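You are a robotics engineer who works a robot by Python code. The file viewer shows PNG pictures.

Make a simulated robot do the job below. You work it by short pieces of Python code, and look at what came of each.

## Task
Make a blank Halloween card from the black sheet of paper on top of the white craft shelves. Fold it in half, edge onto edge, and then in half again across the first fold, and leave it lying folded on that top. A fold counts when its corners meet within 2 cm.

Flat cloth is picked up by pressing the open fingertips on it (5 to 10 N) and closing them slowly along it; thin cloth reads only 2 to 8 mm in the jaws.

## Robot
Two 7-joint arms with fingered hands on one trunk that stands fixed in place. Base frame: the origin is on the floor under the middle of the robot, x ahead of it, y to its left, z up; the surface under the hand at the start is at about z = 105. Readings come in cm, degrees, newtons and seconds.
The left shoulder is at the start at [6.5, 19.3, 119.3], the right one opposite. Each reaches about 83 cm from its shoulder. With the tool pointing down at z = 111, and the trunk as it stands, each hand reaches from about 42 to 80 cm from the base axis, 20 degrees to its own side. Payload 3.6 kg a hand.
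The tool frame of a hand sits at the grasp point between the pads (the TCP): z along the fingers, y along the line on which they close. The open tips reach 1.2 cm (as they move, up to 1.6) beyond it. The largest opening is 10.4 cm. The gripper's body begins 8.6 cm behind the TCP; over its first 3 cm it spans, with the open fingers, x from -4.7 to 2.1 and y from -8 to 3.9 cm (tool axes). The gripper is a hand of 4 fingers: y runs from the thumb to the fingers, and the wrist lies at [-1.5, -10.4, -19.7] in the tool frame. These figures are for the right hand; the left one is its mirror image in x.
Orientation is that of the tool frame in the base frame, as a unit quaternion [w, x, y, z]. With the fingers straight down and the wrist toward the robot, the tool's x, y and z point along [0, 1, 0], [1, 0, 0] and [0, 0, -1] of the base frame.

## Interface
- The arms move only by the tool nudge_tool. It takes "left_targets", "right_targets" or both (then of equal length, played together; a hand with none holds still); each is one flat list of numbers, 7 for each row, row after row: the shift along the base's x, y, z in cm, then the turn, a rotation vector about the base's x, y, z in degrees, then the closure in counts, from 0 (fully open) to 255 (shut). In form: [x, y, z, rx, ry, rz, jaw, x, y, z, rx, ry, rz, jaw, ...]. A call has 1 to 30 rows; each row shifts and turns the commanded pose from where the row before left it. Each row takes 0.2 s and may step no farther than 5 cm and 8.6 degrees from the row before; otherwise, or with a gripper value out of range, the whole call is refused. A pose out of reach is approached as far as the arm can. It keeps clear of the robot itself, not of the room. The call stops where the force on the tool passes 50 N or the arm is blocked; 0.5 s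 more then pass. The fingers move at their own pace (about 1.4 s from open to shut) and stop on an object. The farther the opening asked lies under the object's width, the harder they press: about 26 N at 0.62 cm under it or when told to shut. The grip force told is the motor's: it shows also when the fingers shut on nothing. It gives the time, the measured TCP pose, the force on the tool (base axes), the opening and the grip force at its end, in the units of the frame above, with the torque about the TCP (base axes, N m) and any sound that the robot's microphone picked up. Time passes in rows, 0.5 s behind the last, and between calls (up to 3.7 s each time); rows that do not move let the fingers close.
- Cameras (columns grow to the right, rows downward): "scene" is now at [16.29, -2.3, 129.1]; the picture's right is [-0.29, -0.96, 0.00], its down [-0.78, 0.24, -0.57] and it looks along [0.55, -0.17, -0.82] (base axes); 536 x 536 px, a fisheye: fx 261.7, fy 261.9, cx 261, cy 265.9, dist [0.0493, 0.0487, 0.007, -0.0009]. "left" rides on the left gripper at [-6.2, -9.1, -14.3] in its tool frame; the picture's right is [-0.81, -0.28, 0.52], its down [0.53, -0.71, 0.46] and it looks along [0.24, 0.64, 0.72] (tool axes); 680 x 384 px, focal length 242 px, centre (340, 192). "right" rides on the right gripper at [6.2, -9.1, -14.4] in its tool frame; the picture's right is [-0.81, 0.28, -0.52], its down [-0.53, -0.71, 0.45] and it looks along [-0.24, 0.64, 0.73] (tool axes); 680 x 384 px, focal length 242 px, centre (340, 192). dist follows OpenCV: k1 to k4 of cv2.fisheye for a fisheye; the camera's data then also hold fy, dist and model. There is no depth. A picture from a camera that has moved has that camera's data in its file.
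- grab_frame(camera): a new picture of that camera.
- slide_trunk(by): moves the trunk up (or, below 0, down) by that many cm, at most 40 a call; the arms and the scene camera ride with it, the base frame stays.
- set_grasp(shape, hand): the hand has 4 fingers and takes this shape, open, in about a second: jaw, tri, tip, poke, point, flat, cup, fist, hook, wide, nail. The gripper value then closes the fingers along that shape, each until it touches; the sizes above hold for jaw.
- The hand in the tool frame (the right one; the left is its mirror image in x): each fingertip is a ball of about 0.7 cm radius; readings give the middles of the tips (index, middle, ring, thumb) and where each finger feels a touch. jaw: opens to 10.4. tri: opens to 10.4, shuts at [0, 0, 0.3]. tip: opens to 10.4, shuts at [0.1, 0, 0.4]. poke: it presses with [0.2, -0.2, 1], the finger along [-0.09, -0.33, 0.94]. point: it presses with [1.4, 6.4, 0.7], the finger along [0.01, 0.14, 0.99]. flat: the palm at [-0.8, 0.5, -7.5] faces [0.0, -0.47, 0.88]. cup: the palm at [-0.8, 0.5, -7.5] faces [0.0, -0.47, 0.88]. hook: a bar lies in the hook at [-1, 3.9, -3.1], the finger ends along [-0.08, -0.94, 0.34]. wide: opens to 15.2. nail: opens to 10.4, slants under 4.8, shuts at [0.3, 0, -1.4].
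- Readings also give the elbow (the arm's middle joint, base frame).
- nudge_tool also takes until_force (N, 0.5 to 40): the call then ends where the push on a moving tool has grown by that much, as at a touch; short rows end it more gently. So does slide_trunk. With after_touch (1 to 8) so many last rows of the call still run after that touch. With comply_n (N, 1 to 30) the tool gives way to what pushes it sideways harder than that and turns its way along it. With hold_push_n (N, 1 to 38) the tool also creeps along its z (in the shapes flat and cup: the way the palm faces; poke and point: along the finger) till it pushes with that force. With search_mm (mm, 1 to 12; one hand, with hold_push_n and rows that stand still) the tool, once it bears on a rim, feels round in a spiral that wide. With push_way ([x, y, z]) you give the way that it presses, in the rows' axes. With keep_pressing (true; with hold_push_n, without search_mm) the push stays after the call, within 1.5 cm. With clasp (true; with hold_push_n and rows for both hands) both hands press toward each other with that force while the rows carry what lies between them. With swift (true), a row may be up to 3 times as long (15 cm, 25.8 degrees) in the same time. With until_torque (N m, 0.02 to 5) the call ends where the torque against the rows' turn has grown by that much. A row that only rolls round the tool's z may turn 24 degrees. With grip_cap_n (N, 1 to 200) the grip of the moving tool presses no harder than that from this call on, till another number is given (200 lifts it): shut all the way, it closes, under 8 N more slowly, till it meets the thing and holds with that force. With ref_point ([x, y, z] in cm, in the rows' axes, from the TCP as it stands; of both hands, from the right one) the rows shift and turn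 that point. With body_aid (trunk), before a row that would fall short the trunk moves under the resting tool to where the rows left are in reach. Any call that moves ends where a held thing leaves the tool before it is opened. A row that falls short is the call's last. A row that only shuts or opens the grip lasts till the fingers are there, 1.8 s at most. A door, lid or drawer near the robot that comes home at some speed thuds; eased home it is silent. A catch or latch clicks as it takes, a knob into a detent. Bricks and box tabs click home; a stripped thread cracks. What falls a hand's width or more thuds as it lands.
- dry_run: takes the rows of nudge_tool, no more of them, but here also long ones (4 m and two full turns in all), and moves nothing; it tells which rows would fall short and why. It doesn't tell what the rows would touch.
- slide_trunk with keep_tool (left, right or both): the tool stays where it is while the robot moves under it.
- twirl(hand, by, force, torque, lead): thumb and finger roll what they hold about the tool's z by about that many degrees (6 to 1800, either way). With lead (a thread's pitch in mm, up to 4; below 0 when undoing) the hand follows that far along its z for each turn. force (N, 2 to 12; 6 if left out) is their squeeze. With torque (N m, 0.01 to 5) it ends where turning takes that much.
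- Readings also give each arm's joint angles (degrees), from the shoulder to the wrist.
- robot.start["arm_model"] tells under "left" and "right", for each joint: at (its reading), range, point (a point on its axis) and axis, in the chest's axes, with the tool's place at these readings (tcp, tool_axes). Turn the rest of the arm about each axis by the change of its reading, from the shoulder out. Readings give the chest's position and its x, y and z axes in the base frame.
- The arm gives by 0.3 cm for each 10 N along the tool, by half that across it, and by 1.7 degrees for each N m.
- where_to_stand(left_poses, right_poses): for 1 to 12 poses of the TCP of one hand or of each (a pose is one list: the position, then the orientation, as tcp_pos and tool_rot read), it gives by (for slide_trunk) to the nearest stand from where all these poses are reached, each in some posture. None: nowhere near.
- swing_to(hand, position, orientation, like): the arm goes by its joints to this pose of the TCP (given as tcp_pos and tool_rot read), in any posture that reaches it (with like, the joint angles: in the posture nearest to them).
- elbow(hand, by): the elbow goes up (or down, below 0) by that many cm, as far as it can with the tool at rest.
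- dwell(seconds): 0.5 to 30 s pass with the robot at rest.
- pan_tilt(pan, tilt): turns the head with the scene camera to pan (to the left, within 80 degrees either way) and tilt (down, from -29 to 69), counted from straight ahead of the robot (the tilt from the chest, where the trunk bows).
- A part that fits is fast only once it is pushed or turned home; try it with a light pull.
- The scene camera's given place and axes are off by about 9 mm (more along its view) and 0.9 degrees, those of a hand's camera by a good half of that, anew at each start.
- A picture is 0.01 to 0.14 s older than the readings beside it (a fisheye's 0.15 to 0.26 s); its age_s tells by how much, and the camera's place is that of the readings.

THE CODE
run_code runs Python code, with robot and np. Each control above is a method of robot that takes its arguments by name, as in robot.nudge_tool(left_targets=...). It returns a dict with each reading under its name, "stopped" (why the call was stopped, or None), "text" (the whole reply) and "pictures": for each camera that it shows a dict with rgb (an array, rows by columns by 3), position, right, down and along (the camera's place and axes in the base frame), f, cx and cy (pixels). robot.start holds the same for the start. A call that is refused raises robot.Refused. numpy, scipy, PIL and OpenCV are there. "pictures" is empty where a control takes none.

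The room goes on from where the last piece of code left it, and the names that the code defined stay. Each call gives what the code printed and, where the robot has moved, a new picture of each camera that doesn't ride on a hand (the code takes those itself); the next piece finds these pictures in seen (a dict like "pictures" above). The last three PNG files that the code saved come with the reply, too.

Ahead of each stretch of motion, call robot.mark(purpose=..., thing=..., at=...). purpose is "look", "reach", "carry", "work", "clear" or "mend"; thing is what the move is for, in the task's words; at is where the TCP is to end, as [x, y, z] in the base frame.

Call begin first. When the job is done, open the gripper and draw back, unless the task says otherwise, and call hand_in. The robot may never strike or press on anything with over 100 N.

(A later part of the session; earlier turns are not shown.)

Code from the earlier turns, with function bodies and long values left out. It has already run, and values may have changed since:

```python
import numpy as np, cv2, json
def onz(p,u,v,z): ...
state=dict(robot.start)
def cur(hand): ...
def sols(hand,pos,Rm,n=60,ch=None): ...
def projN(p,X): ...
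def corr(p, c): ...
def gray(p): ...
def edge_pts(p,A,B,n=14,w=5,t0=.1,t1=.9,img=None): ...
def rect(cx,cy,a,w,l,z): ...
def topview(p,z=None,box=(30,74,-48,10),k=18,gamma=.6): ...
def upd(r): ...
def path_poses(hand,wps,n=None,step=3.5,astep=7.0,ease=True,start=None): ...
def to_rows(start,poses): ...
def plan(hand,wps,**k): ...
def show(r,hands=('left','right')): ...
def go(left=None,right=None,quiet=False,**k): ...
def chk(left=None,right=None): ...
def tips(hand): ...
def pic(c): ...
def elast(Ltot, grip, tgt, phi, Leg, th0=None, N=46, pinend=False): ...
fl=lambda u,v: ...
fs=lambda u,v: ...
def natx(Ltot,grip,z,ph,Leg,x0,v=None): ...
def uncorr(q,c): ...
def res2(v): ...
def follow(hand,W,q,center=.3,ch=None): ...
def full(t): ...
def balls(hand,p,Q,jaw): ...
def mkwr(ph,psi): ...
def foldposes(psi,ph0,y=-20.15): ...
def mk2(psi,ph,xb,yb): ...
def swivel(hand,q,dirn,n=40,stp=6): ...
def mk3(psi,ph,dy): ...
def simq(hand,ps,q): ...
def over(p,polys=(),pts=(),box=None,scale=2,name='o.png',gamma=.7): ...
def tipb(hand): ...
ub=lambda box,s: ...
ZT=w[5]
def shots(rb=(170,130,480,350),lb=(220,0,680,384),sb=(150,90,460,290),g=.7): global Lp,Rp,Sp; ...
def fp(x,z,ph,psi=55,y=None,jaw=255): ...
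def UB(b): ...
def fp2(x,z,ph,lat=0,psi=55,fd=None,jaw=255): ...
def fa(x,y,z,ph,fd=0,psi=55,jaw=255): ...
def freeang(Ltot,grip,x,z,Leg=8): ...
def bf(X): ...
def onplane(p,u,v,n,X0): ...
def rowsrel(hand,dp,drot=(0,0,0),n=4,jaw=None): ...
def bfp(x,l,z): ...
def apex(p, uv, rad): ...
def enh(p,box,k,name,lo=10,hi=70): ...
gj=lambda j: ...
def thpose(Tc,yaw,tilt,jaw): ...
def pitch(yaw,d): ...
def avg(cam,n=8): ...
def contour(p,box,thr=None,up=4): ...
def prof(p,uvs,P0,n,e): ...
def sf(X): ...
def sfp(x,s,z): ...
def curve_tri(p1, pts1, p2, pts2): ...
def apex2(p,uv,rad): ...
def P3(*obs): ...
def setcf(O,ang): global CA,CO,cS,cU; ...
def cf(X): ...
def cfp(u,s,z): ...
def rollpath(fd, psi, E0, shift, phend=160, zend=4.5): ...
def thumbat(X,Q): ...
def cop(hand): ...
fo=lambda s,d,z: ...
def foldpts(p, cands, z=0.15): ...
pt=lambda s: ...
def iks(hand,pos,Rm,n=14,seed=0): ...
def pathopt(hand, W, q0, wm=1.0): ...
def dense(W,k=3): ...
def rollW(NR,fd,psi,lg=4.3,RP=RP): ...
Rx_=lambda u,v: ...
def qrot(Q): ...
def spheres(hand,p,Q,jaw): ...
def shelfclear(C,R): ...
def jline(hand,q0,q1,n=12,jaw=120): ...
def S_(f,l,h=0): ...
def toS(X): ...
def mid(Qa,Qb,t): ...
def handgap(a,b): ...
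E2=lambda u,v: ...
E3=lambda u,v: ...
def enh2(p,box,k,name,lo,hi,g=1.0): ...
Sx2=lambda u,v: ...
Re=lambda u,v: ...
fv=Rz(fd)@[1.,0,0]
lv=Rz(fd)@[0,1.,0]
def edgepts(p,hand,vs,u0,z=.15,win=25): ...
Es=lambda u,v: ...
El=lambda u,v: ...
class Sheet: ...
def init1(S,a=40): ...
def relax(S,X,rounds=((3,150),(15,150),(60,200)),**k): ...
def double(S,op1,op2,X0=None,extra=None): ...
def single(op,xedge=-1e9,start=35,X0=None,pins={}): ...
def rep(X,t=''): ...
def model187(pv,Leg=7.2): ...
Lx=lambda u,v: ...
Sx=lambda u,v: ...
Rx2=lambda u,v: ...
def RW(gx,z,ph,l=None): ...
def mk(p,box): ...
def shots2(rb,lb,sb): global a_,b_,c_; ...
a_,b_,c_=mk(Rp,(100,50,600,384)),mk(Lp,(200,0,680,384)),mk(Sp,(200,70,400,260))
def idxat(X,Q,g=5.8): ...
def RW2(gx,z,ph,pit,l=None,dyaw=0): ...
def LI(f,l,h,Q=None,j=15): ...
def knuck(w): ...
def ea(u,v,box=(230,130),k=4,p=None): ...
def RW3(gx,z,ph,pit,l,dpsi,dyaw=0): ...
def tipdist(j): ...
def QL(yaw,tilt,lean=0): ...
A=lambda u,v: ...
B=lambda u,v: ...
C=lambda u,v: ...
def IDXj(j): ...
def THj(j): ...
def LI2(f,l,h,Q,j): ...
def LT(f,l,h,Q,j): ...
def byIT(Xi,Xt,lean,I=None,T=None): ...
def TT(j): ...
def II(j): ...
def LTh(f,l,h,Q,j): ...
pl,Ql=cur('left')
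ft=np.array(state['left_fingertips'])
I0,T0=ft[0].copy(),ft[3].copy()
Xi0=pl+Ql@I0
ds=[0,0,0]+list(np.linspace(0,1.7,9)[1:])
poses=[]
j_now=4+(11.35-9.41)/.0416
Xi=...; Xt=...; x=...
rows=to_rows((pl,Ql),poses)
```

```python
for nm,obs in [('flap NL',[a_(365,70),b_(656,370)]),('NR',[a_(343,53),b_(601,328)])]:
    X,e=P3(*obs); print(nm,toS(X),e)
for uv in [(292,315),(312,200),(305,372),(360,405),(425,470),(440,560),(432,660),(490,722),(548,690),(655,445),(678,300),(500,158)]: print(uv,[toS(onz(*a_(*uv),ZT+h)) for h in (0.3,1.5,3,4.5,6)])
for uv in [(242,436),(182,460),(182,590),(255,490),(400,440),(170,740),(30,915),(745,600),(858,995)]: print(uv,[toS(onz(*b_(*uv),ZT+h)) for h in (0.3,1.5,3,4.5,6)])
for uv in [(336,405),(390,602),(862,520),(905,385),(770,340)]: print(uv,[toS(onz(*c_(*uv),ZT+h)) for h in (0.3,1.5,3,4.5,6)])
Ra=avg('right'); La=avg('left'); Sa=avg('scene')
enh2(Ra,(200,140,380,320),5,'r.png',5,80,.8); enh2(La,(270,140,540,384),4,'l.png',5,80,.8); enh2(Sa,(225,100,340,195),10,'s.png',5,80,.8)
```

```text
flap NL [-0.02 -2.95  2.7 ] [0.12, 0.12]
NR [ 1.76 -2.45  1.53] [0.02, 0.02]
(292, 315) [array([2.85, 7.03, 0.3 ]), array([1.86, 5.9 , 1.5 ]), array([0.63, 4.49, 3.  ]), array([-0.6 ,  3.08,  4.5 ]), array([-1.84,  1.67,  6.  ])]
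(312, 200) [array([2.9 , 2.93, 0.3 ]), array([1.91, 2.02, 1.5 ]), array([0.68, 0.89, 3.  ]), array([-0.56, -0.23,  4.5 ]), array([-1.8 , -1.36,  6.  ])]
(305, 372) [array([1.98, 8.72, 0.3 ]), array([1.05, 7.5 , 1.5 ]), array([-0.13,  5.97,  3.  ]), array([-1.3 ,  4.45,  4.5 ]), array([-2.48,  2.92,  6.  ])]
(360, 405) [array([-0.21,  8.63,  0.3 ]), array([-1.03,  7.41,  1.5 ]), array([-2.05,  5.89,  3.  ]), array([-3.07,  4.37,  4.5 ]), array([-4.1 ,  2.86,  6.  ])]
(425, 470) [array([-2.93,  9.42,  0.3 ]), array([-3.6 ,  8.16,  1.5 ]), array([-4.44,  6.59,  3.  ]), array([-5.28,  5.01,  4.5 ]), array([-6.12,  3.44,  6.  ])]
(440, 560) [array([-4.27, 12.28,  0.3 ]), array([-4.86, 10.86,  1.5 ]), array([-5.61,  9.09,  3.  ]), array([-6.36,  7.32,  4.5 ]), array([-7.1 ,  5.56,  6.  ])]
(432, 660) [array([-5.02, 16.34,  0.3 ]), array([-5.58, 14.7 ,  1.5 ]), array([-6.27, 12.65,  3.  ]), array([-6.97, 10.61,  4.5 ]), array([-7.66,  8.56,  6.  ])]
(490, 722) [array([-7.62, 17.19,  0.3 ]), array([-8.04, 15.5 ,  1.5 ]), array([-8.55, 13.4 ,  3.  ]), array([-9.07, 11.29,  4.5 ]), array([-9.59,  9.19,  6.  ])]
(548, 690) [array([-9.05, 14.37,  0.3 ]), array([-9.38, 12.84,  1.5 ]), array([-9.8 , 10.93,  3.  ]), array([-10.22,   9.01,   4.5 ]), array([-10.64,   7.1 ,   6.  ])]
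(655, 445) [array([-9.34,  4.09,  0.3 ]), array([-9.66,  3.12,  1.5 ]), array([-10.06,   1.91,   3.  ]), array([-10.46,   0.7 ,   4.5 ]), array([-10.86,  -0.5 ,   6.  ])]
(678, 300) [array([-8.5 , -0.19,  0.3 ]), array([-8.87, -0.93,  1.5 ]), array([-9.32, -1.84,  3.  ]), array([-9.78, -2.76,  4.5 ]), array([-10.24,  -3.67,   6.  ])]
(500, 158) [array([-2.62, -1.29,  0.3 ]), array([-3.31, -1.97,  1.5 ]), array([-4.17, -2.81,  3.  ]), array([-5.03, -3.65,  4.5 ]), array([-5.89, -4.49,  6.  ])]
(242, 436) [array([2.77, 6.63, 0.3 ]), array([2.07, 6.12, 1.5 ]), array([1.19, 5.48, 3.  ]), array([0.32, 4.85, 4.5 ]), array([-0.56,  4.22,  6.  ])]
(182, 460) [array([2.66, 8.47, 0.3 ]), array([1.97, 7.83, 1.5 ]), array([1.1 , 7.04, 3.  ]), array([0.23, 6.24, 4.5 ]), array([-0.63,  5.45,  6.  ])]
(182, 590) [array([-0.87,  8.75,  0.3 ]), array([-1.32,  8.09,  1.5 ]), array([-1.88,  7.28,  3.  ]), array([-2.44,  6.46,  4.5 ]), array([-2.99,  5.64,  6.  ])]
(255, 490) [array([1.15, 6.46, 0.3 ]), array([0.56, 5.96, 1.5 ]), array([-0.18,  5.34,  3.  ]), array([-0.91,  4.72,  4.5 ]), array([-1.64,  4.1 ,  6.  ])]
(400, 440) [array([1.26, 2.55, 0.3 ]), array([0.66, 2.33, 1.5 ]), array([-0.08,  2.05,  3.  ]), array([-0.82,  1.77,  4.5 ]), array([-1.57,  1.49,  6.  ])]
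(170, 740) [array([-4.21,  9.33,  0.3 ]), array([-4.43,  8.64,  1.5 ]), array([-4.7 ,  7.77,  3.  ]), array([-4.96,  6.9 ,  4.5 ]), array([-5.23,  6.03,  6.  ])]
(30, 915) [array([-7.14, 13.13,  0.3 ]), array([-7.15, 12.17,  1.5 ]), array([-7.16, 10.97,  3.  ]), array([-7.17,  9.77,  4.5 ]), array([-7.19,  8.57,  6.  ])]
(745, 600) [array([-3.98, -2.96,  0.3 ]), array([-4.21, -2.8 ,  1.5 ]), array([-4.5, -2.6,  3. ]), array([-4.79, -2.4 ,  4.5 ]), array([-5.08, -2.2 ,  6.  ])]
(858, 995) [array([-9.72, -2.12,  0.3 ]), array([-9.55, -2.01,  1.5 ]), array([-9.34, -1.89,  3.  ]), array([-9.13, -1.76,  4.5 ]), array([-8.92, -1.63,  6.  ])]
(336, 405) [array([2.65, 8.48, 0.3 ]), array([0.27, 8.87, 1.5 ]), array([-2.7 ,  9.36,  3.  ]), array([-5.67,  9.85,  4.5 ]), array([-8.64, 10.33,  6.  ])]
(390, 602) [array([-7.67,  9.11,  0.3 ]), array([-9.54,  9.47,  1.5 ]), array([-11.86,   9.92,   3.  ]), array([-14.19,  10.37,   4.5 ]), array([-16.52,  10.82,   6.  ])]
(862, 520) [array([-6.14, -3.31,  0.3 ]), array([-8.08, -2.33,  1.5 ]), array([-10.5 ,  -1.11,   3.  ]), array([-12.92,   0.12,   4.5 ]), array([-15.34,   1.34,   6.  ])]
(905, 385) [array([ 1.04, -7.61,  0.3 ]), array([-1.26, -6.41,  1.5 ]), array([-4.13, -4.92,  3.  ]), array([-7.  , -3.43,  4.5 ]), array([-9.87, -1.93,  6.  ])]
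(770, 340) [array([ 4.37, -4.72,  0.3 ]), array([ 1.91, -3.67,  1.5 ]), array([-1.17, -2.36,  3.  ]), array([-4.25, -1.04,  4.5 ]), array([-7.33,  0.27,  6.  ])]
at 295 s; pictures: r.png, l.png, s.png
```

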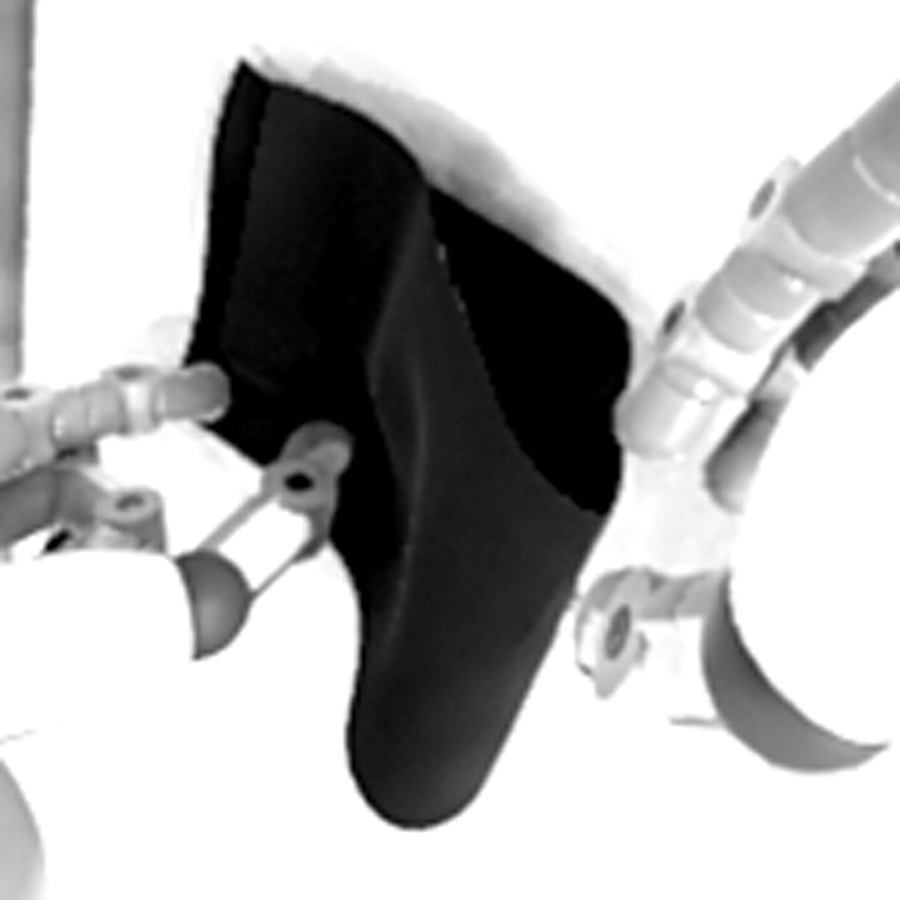

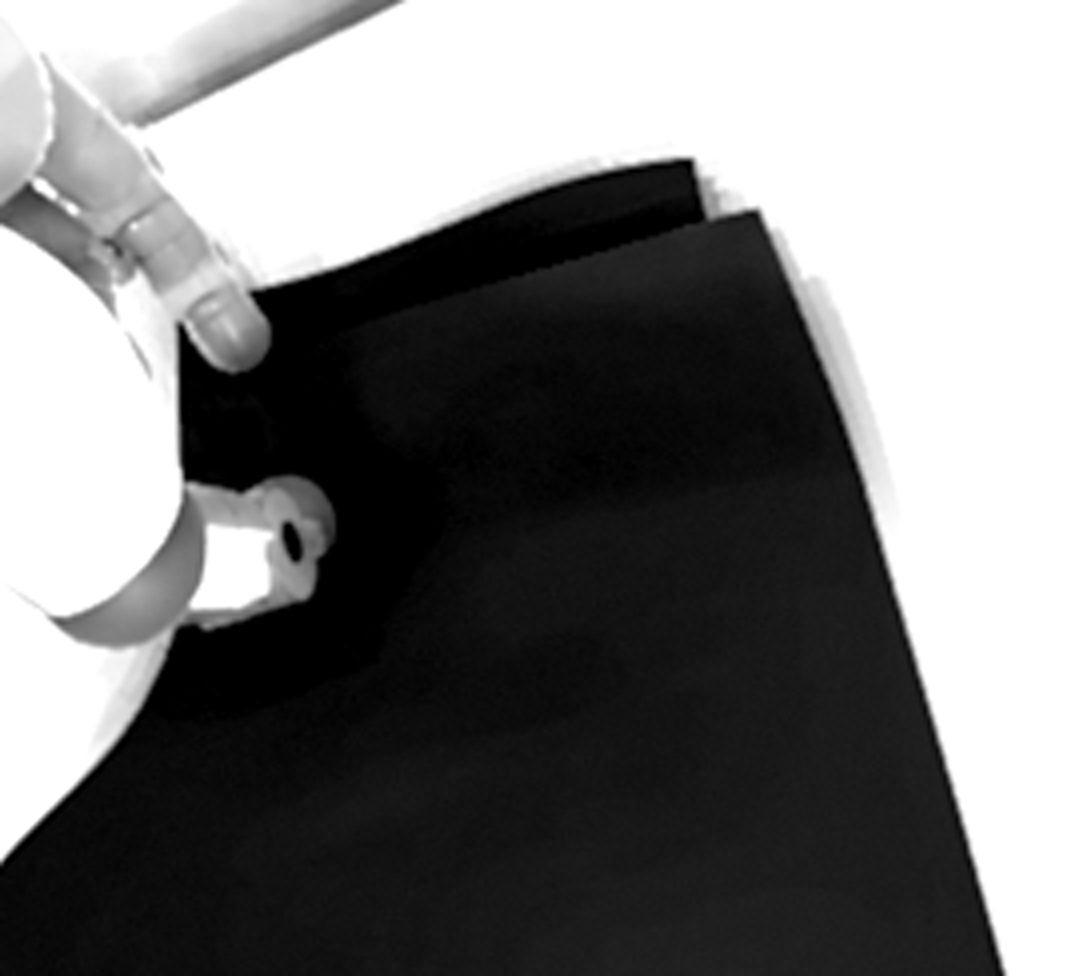

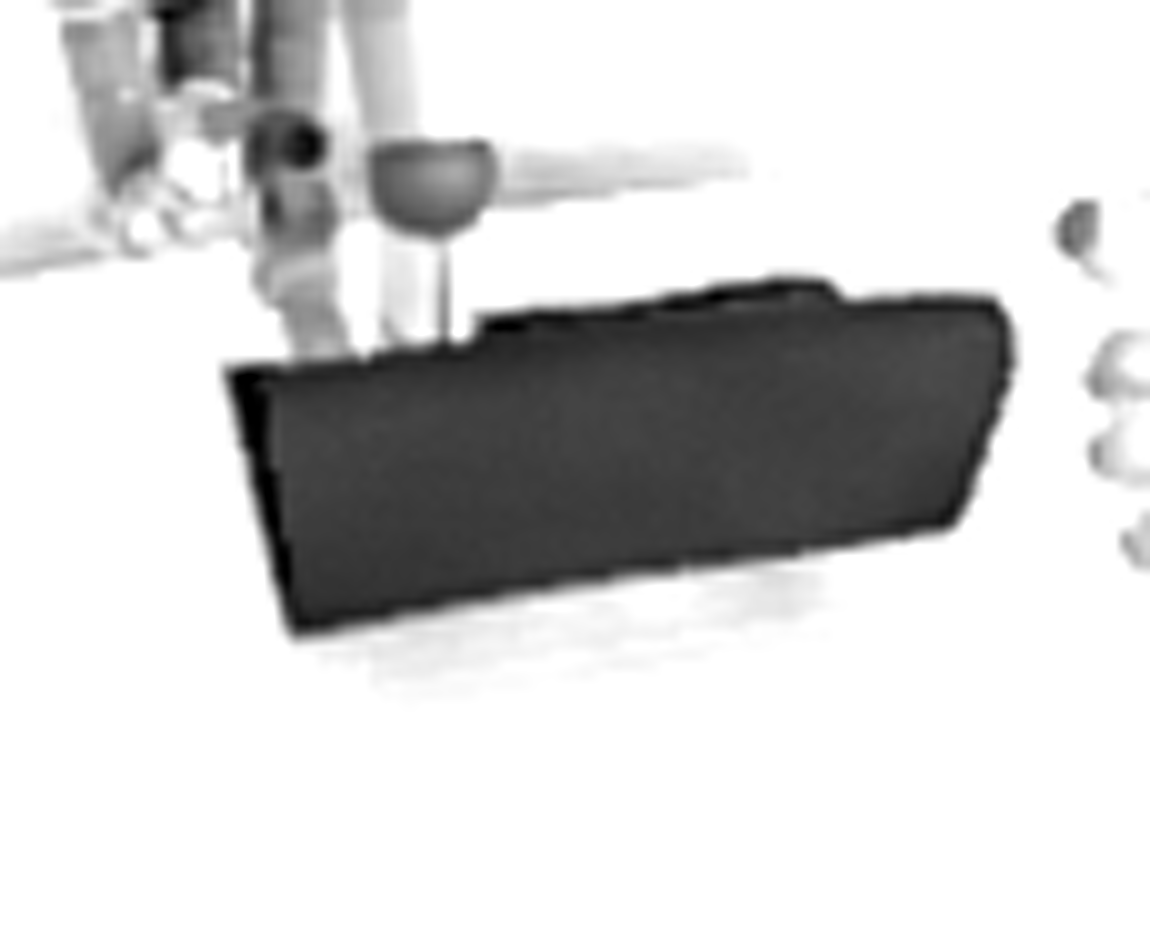

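```python
pl,Ql=cur('left'); ft=np.array(state['left_fingertips']); I0,T0=ft[0].copy(),ft[3].copy(); Xt0=pl+Ql@T0; print(toS(Xt0))
def byTI(Xt,Xi,lean,I,T):
    w,x=byIT(Xi,Xt,lean,I,T); return (Xt-w[1]@T,w[1]),x
poses=[]
for d,dh,j in [(0,-.05,132),(0,.15,132),(.45,.25,124),(.9,.3,124),(1.2,.3,124),(1.2,-.1,124),(1.2,-.45,124),(1.2,-.65,124)]:
    I=np.array([-.1,I0[1]+d,.25+.1*d]); T=np.array([-.05,T0[1]-d,.2+.08*d]); sep=np.linalg.norm(I-T); lat=0.72-0.1*d
    Xt=Xt0+[0,0,-.1]; Xi=Xt+fv*np.sqrt(sep**2-dh**2-lat**2)+lv*lat+[0,0,dh]
    w,x=byTI(Xt,Xi,5,I,T); poses.append((w[0],w[1],j)); print(x.round(1),toS(Xi))
rows=to_rows((pl,Ql),poses); print(full(chk(left=rows)))
robot.mark(purpose='work',thing='black sheet of paper',at=list(poses[-1][0]))
r=go(left=rows,hold_push_n=5,push_way=[0,0,-1],keep_pressing=True,grip_cap_n=8)
print([toS(x) for x in tips('left')],state['left_fingertips'],state['left_ft_torque'])
shots2((170,140,460,370),(260,80,600,384),(200,80,370,220))
```

```text
[-2.44  5.96  1.5 ]
[ 5.7 -0.1] [1.67 6.68 1.35]
[5.4 2.7] [1.67 6.68 1.55]
[3.  3.4] [2.59 6.63 1.65]
[1.3 3.5] [3.5  6.59 1.7 ]
[0.4 3.2] [4.1  6.56 1.7 ]
[ 0.7 -0.3] [4.11 6.56 1.3 ]
[ 1.  -3.3] [4.09 6.56 0.95]
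[ 1.2 -5.1] [4.08 6.56 0.75]
every row is in reach
t 297.6 stopped None
  left [61.1, -16.13, 106.63] [0.005, 0.699, 0.712, -0.061] F [0.8, 1.5, 9.8] gap 5.55 0.0 q [130.0, -9.9, -97.8, 52.7, -100.9, 71.9, -111.0]
   > left joints allow a turn about the tool's z of: [40.0, -20.0]
[array([4.34, 6.64, 1.14]), array([0.76, 7.68, 6.46]), array([0.47, 9.36, 7.21]), array([-2.5 ,  6.11,  1.82])] [[-0.07, 3.36, 0.46], [0.85, -0.51, -4.67], [2.48, -0.69, -5.57], [0.08, -3.53, 0.32]] [-0.02, -0.31, 0.03]
at 298 s; pictures: scene, r.png, l.png, s.png
```

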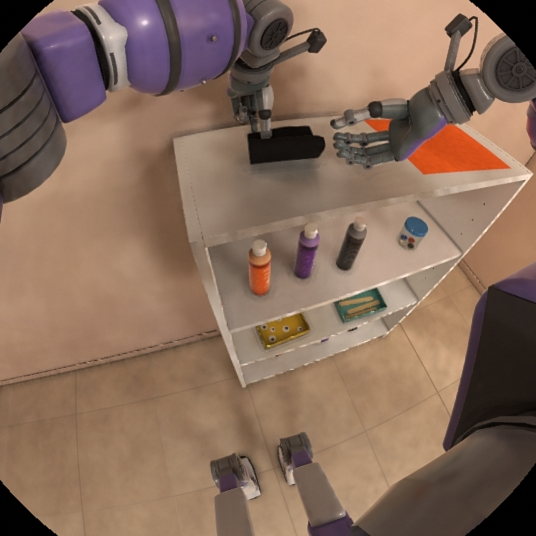

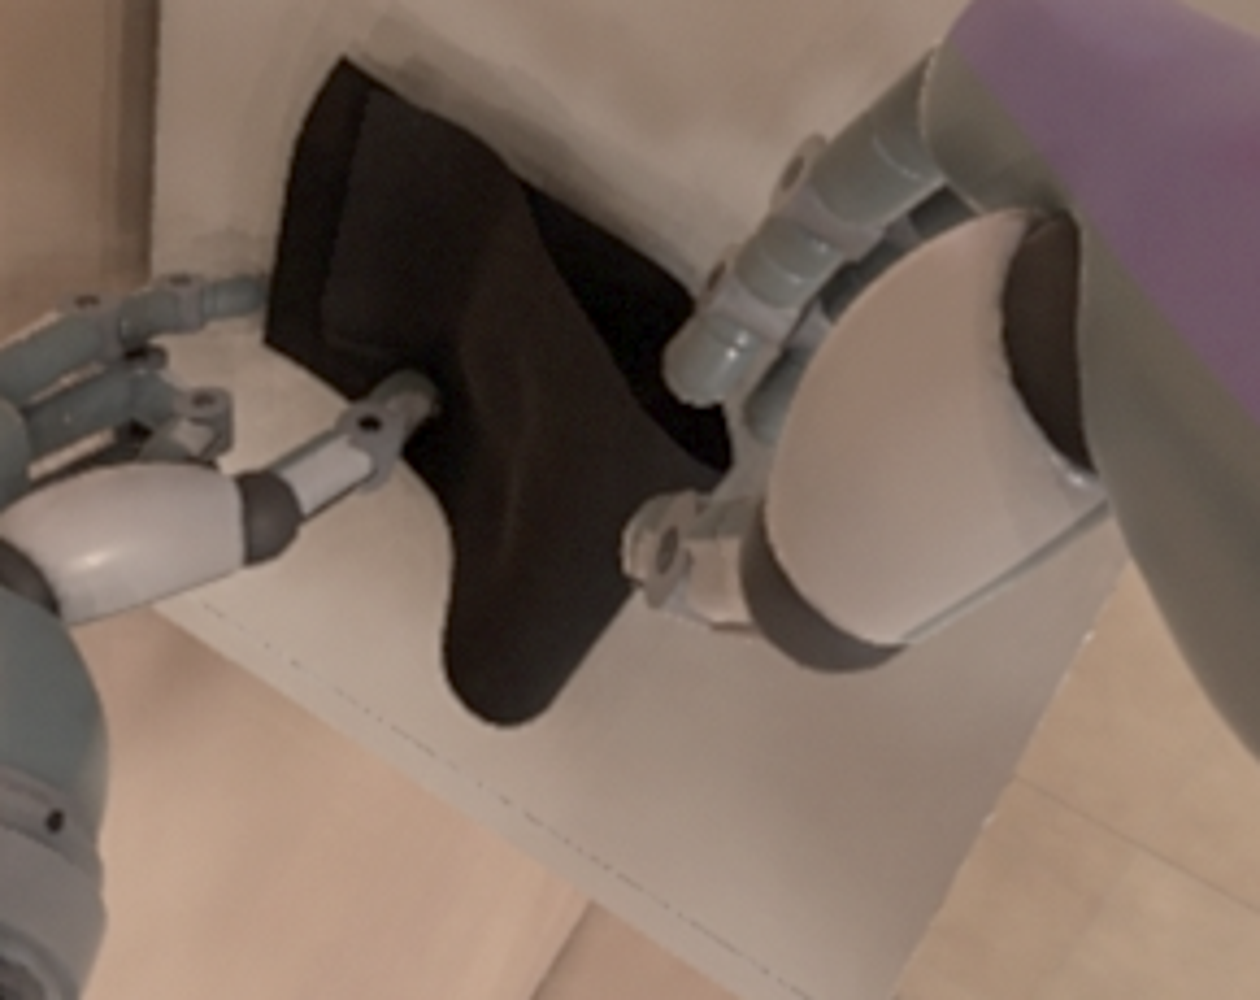

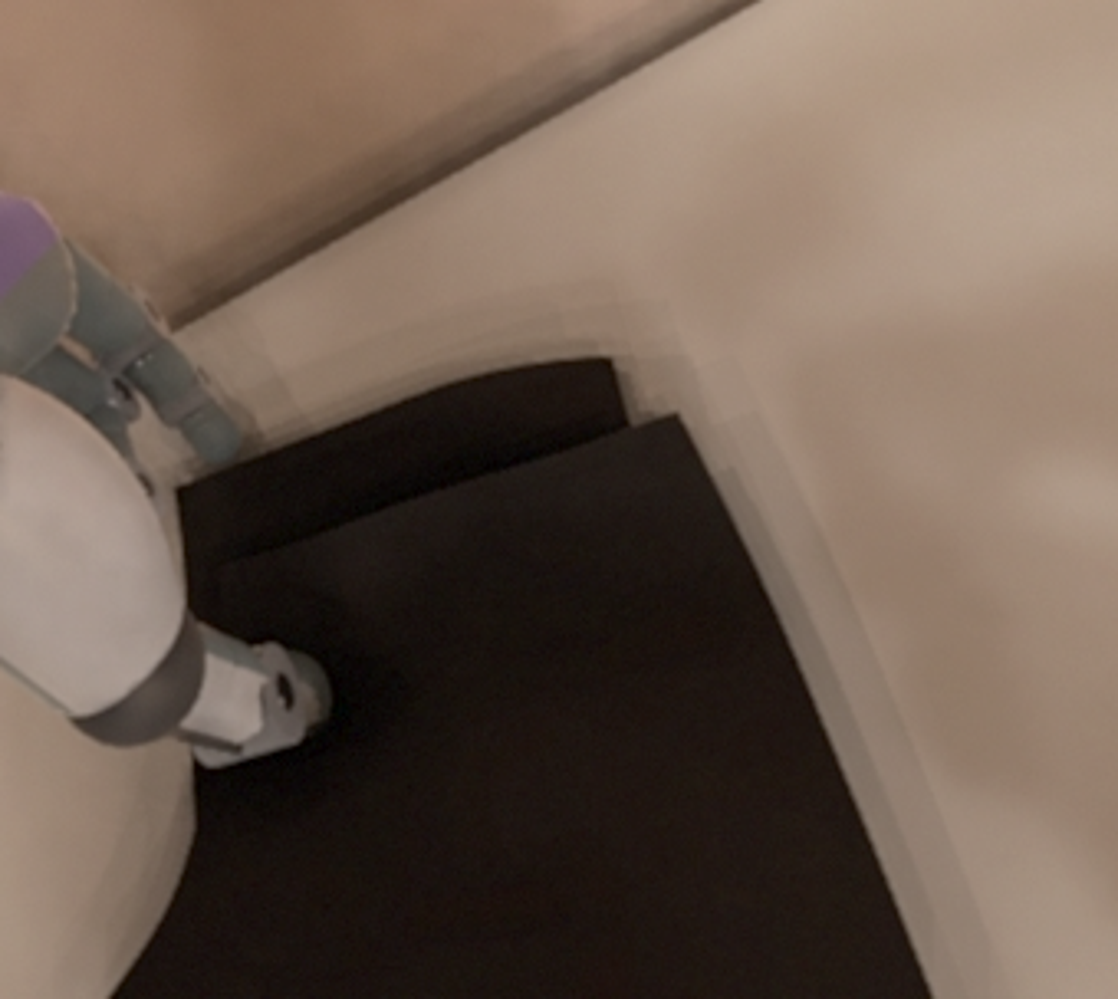

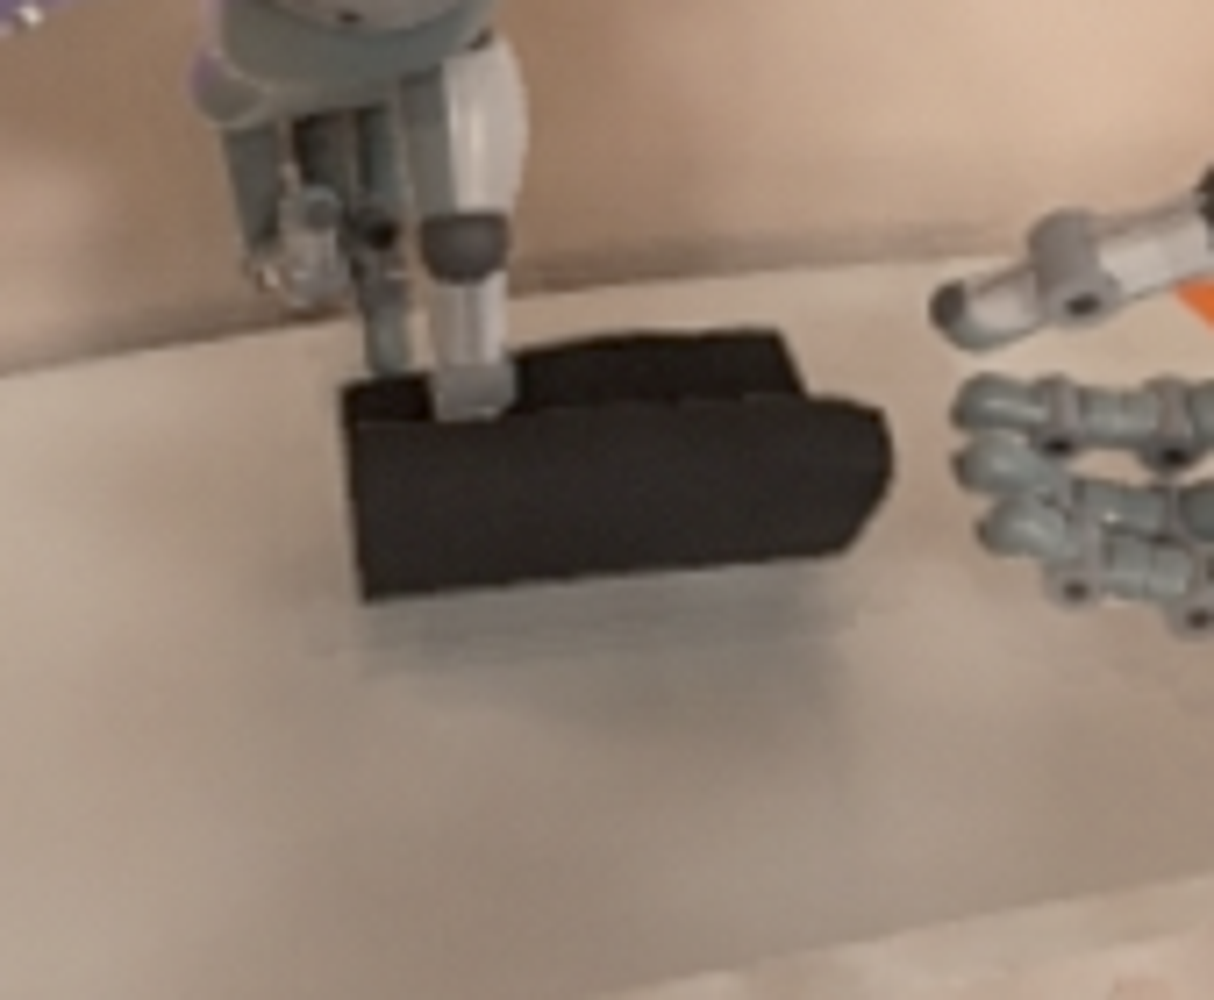

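```python
for nm,obs in [('flap NL',[a_(371,92),b_(678,413)]),('NR',[a_(344,56),b_(610,359)]),('FR',[a_(265,343),b_(177,488),c_(340,385)]),('FR',[a_(265,343),b_(177,488)]),('FL',[a_(322,335),b_(215,570)])]:
    X,e=P3(*obs); print(nm,toS(X),e)
Ra=avg('right'); La=avg('left'); Sa=avg('scene')
enh2(Ra,(210,140,330,270),8,'r.png',5,80,.8); enh2(La,(290,170,500,340),6,'l.png',5,80,.8)
for X in tips('left')[[0,3]]: print(toS(X),((projN(Ra,X)-[210,140]+.5)*8).round(),((projN(La,X)-[290,170]+.5)*6).round())
```

```text
flap NL [-0.71 -2.85  3.23] [0.02, 0.02]
NR [ 1.48 -2.55  1.75] [0.02, 0.02]
FR [3.37 8.28 0.57] [0.05, 0.06, 0.02]
FR [3.45 8.36 0.47] [0.05, 0.05]
FL [ 1.7   7.89 -0.44] [0.44, 0.44]
[4.34 6.64 1.14] [107. 536.] [214. 240.]
[-2.5   6.11  1.82] [413. 737.] [338. 706.]
at 298 s; pictures: r.png, l.png
```

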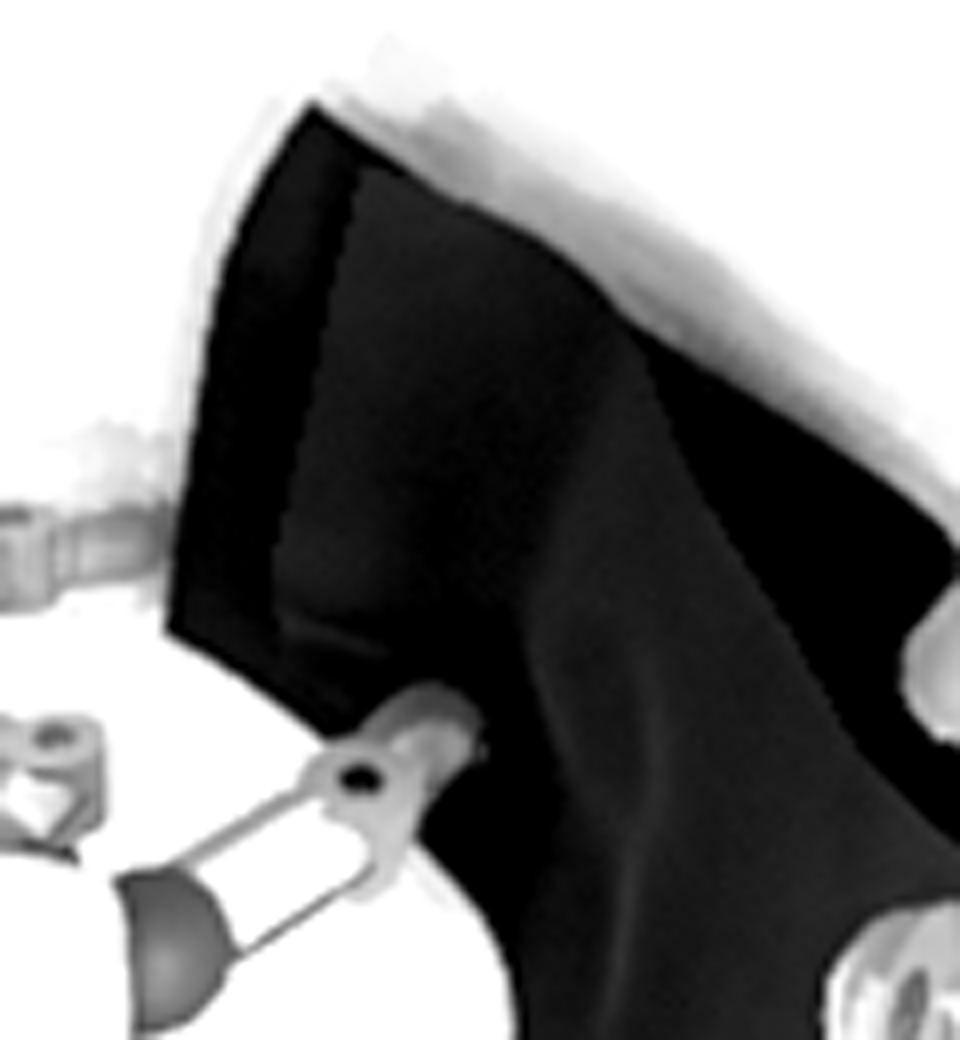

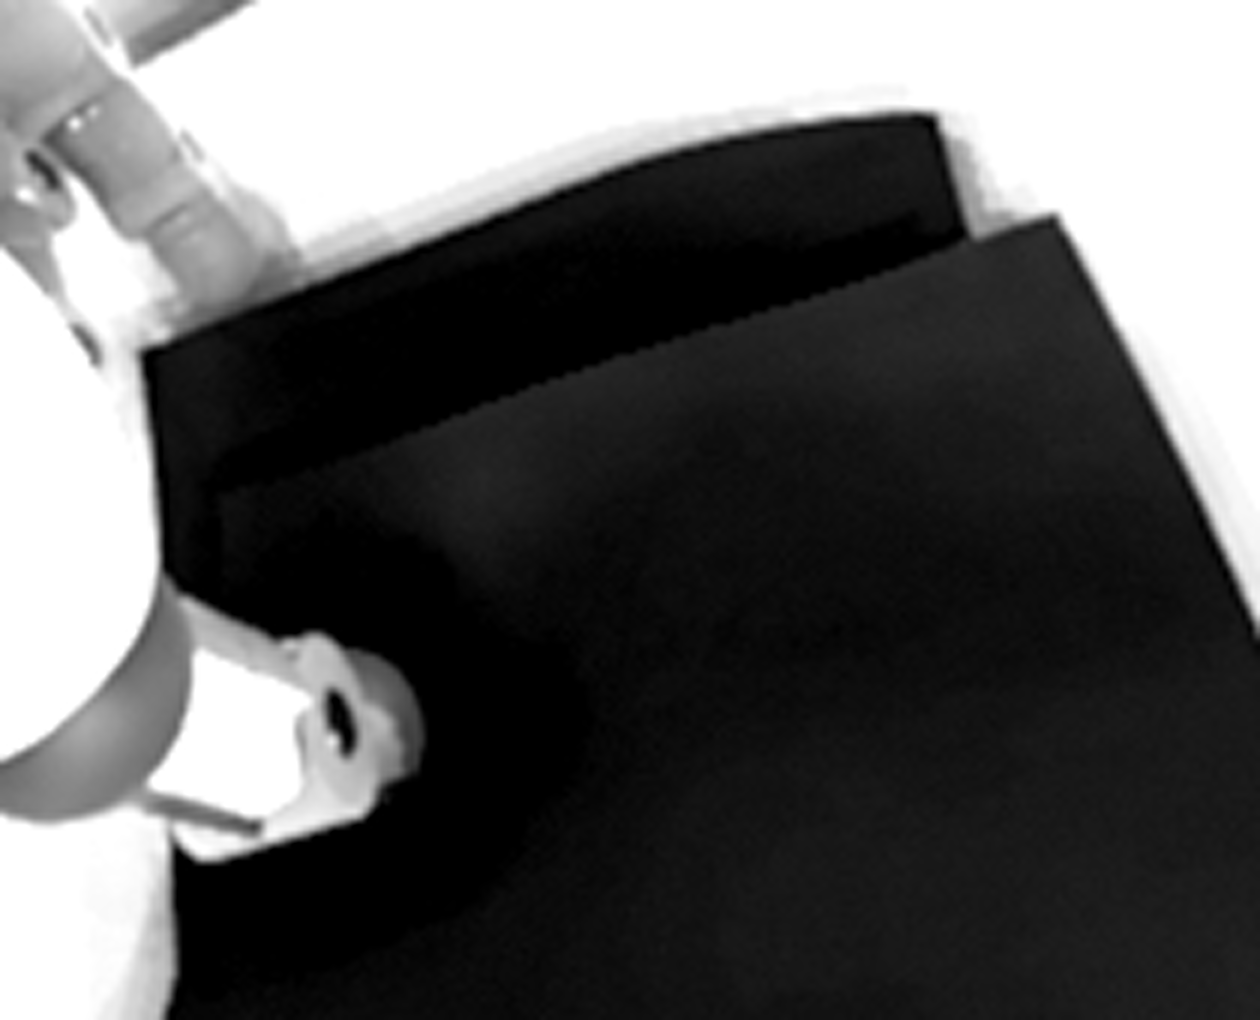

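```python
pl,Ql=cur('left'); ft=np.array(state['left_fingertips']); I0,T0=ft[0].copy(),ft[3].copy(); Xi0=pl+Ql@I0
poses=[]
for k,u in enumerate([0,0,0]+list(np.linspace(0,1,8)[1:])):
    d=1.35*u; I=I0+[0,-d,-.08*u]; T=T0+[0,d,0]; sep=np.linalg.norm(I-T); dh=[.5,.35,.3][k] if k<3 else .3; lat=.53-.75*u
    Xi=Xi0+[0,0,.08]; Xt=Xi-fv*np.sqrt(sep**2-dh**2-lat**2)-lv*lat+[0,0,dh]
    w,x=byIT(Xi,Xt,5,I,T); poses.append((w[0],w[1],124+34*u))
print(x,toS(Xi),toS(Xt))
rows=to_rows((pl,Ql),poses); print(full(chk(left=rows)))
robot.mark(purpose='work',thing='black sheet of paper',at=list(poses[-1][0]))
r=go(left=rows,hold_push_n=6,push_way=[0,0,-1],keep_pressing=True,grip_cap_n=8)
print([toS(x) for x in tips('left')],state['left_fingertips'],state['left_ft_torque'])
shots2((170,140,460,370),(260,80,600,384),(200,80,370,220))
```

```text
[-5.59 -3.48] [4.34 6.64 1.22] [0.17 6.86 1.52]
every row is in reach
t 300.1 stopped None
  left [62.21, -15.99, 106.34] [0.008, 0.741, 0.669, -0.054] F [-3.5, 0.8, 7.9] gap 3.69 0.0 q [128.8, -9.1, -97.0, 50.7, -100.3, 68.0, -120.1]
   > left joints allow a turn about the tool's z of: [40.0, -20.0]
[array([4.52, 6.52, 1.02]), array([2.18, 7.95, 6.18]), array([1.81, 9.64, 6.92]), array([-0.81,  6.64,  1.35])] [[-0.05, 2.42, 0.41], [0.87, -0.25, -4.7], [2.48, -0.69, -5.57], [-0.03, -2.92, 0.4]] [-0.05, -0.15, 0.0]
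at 300 s; pictures: scene, r.png, l.png, s.png
```

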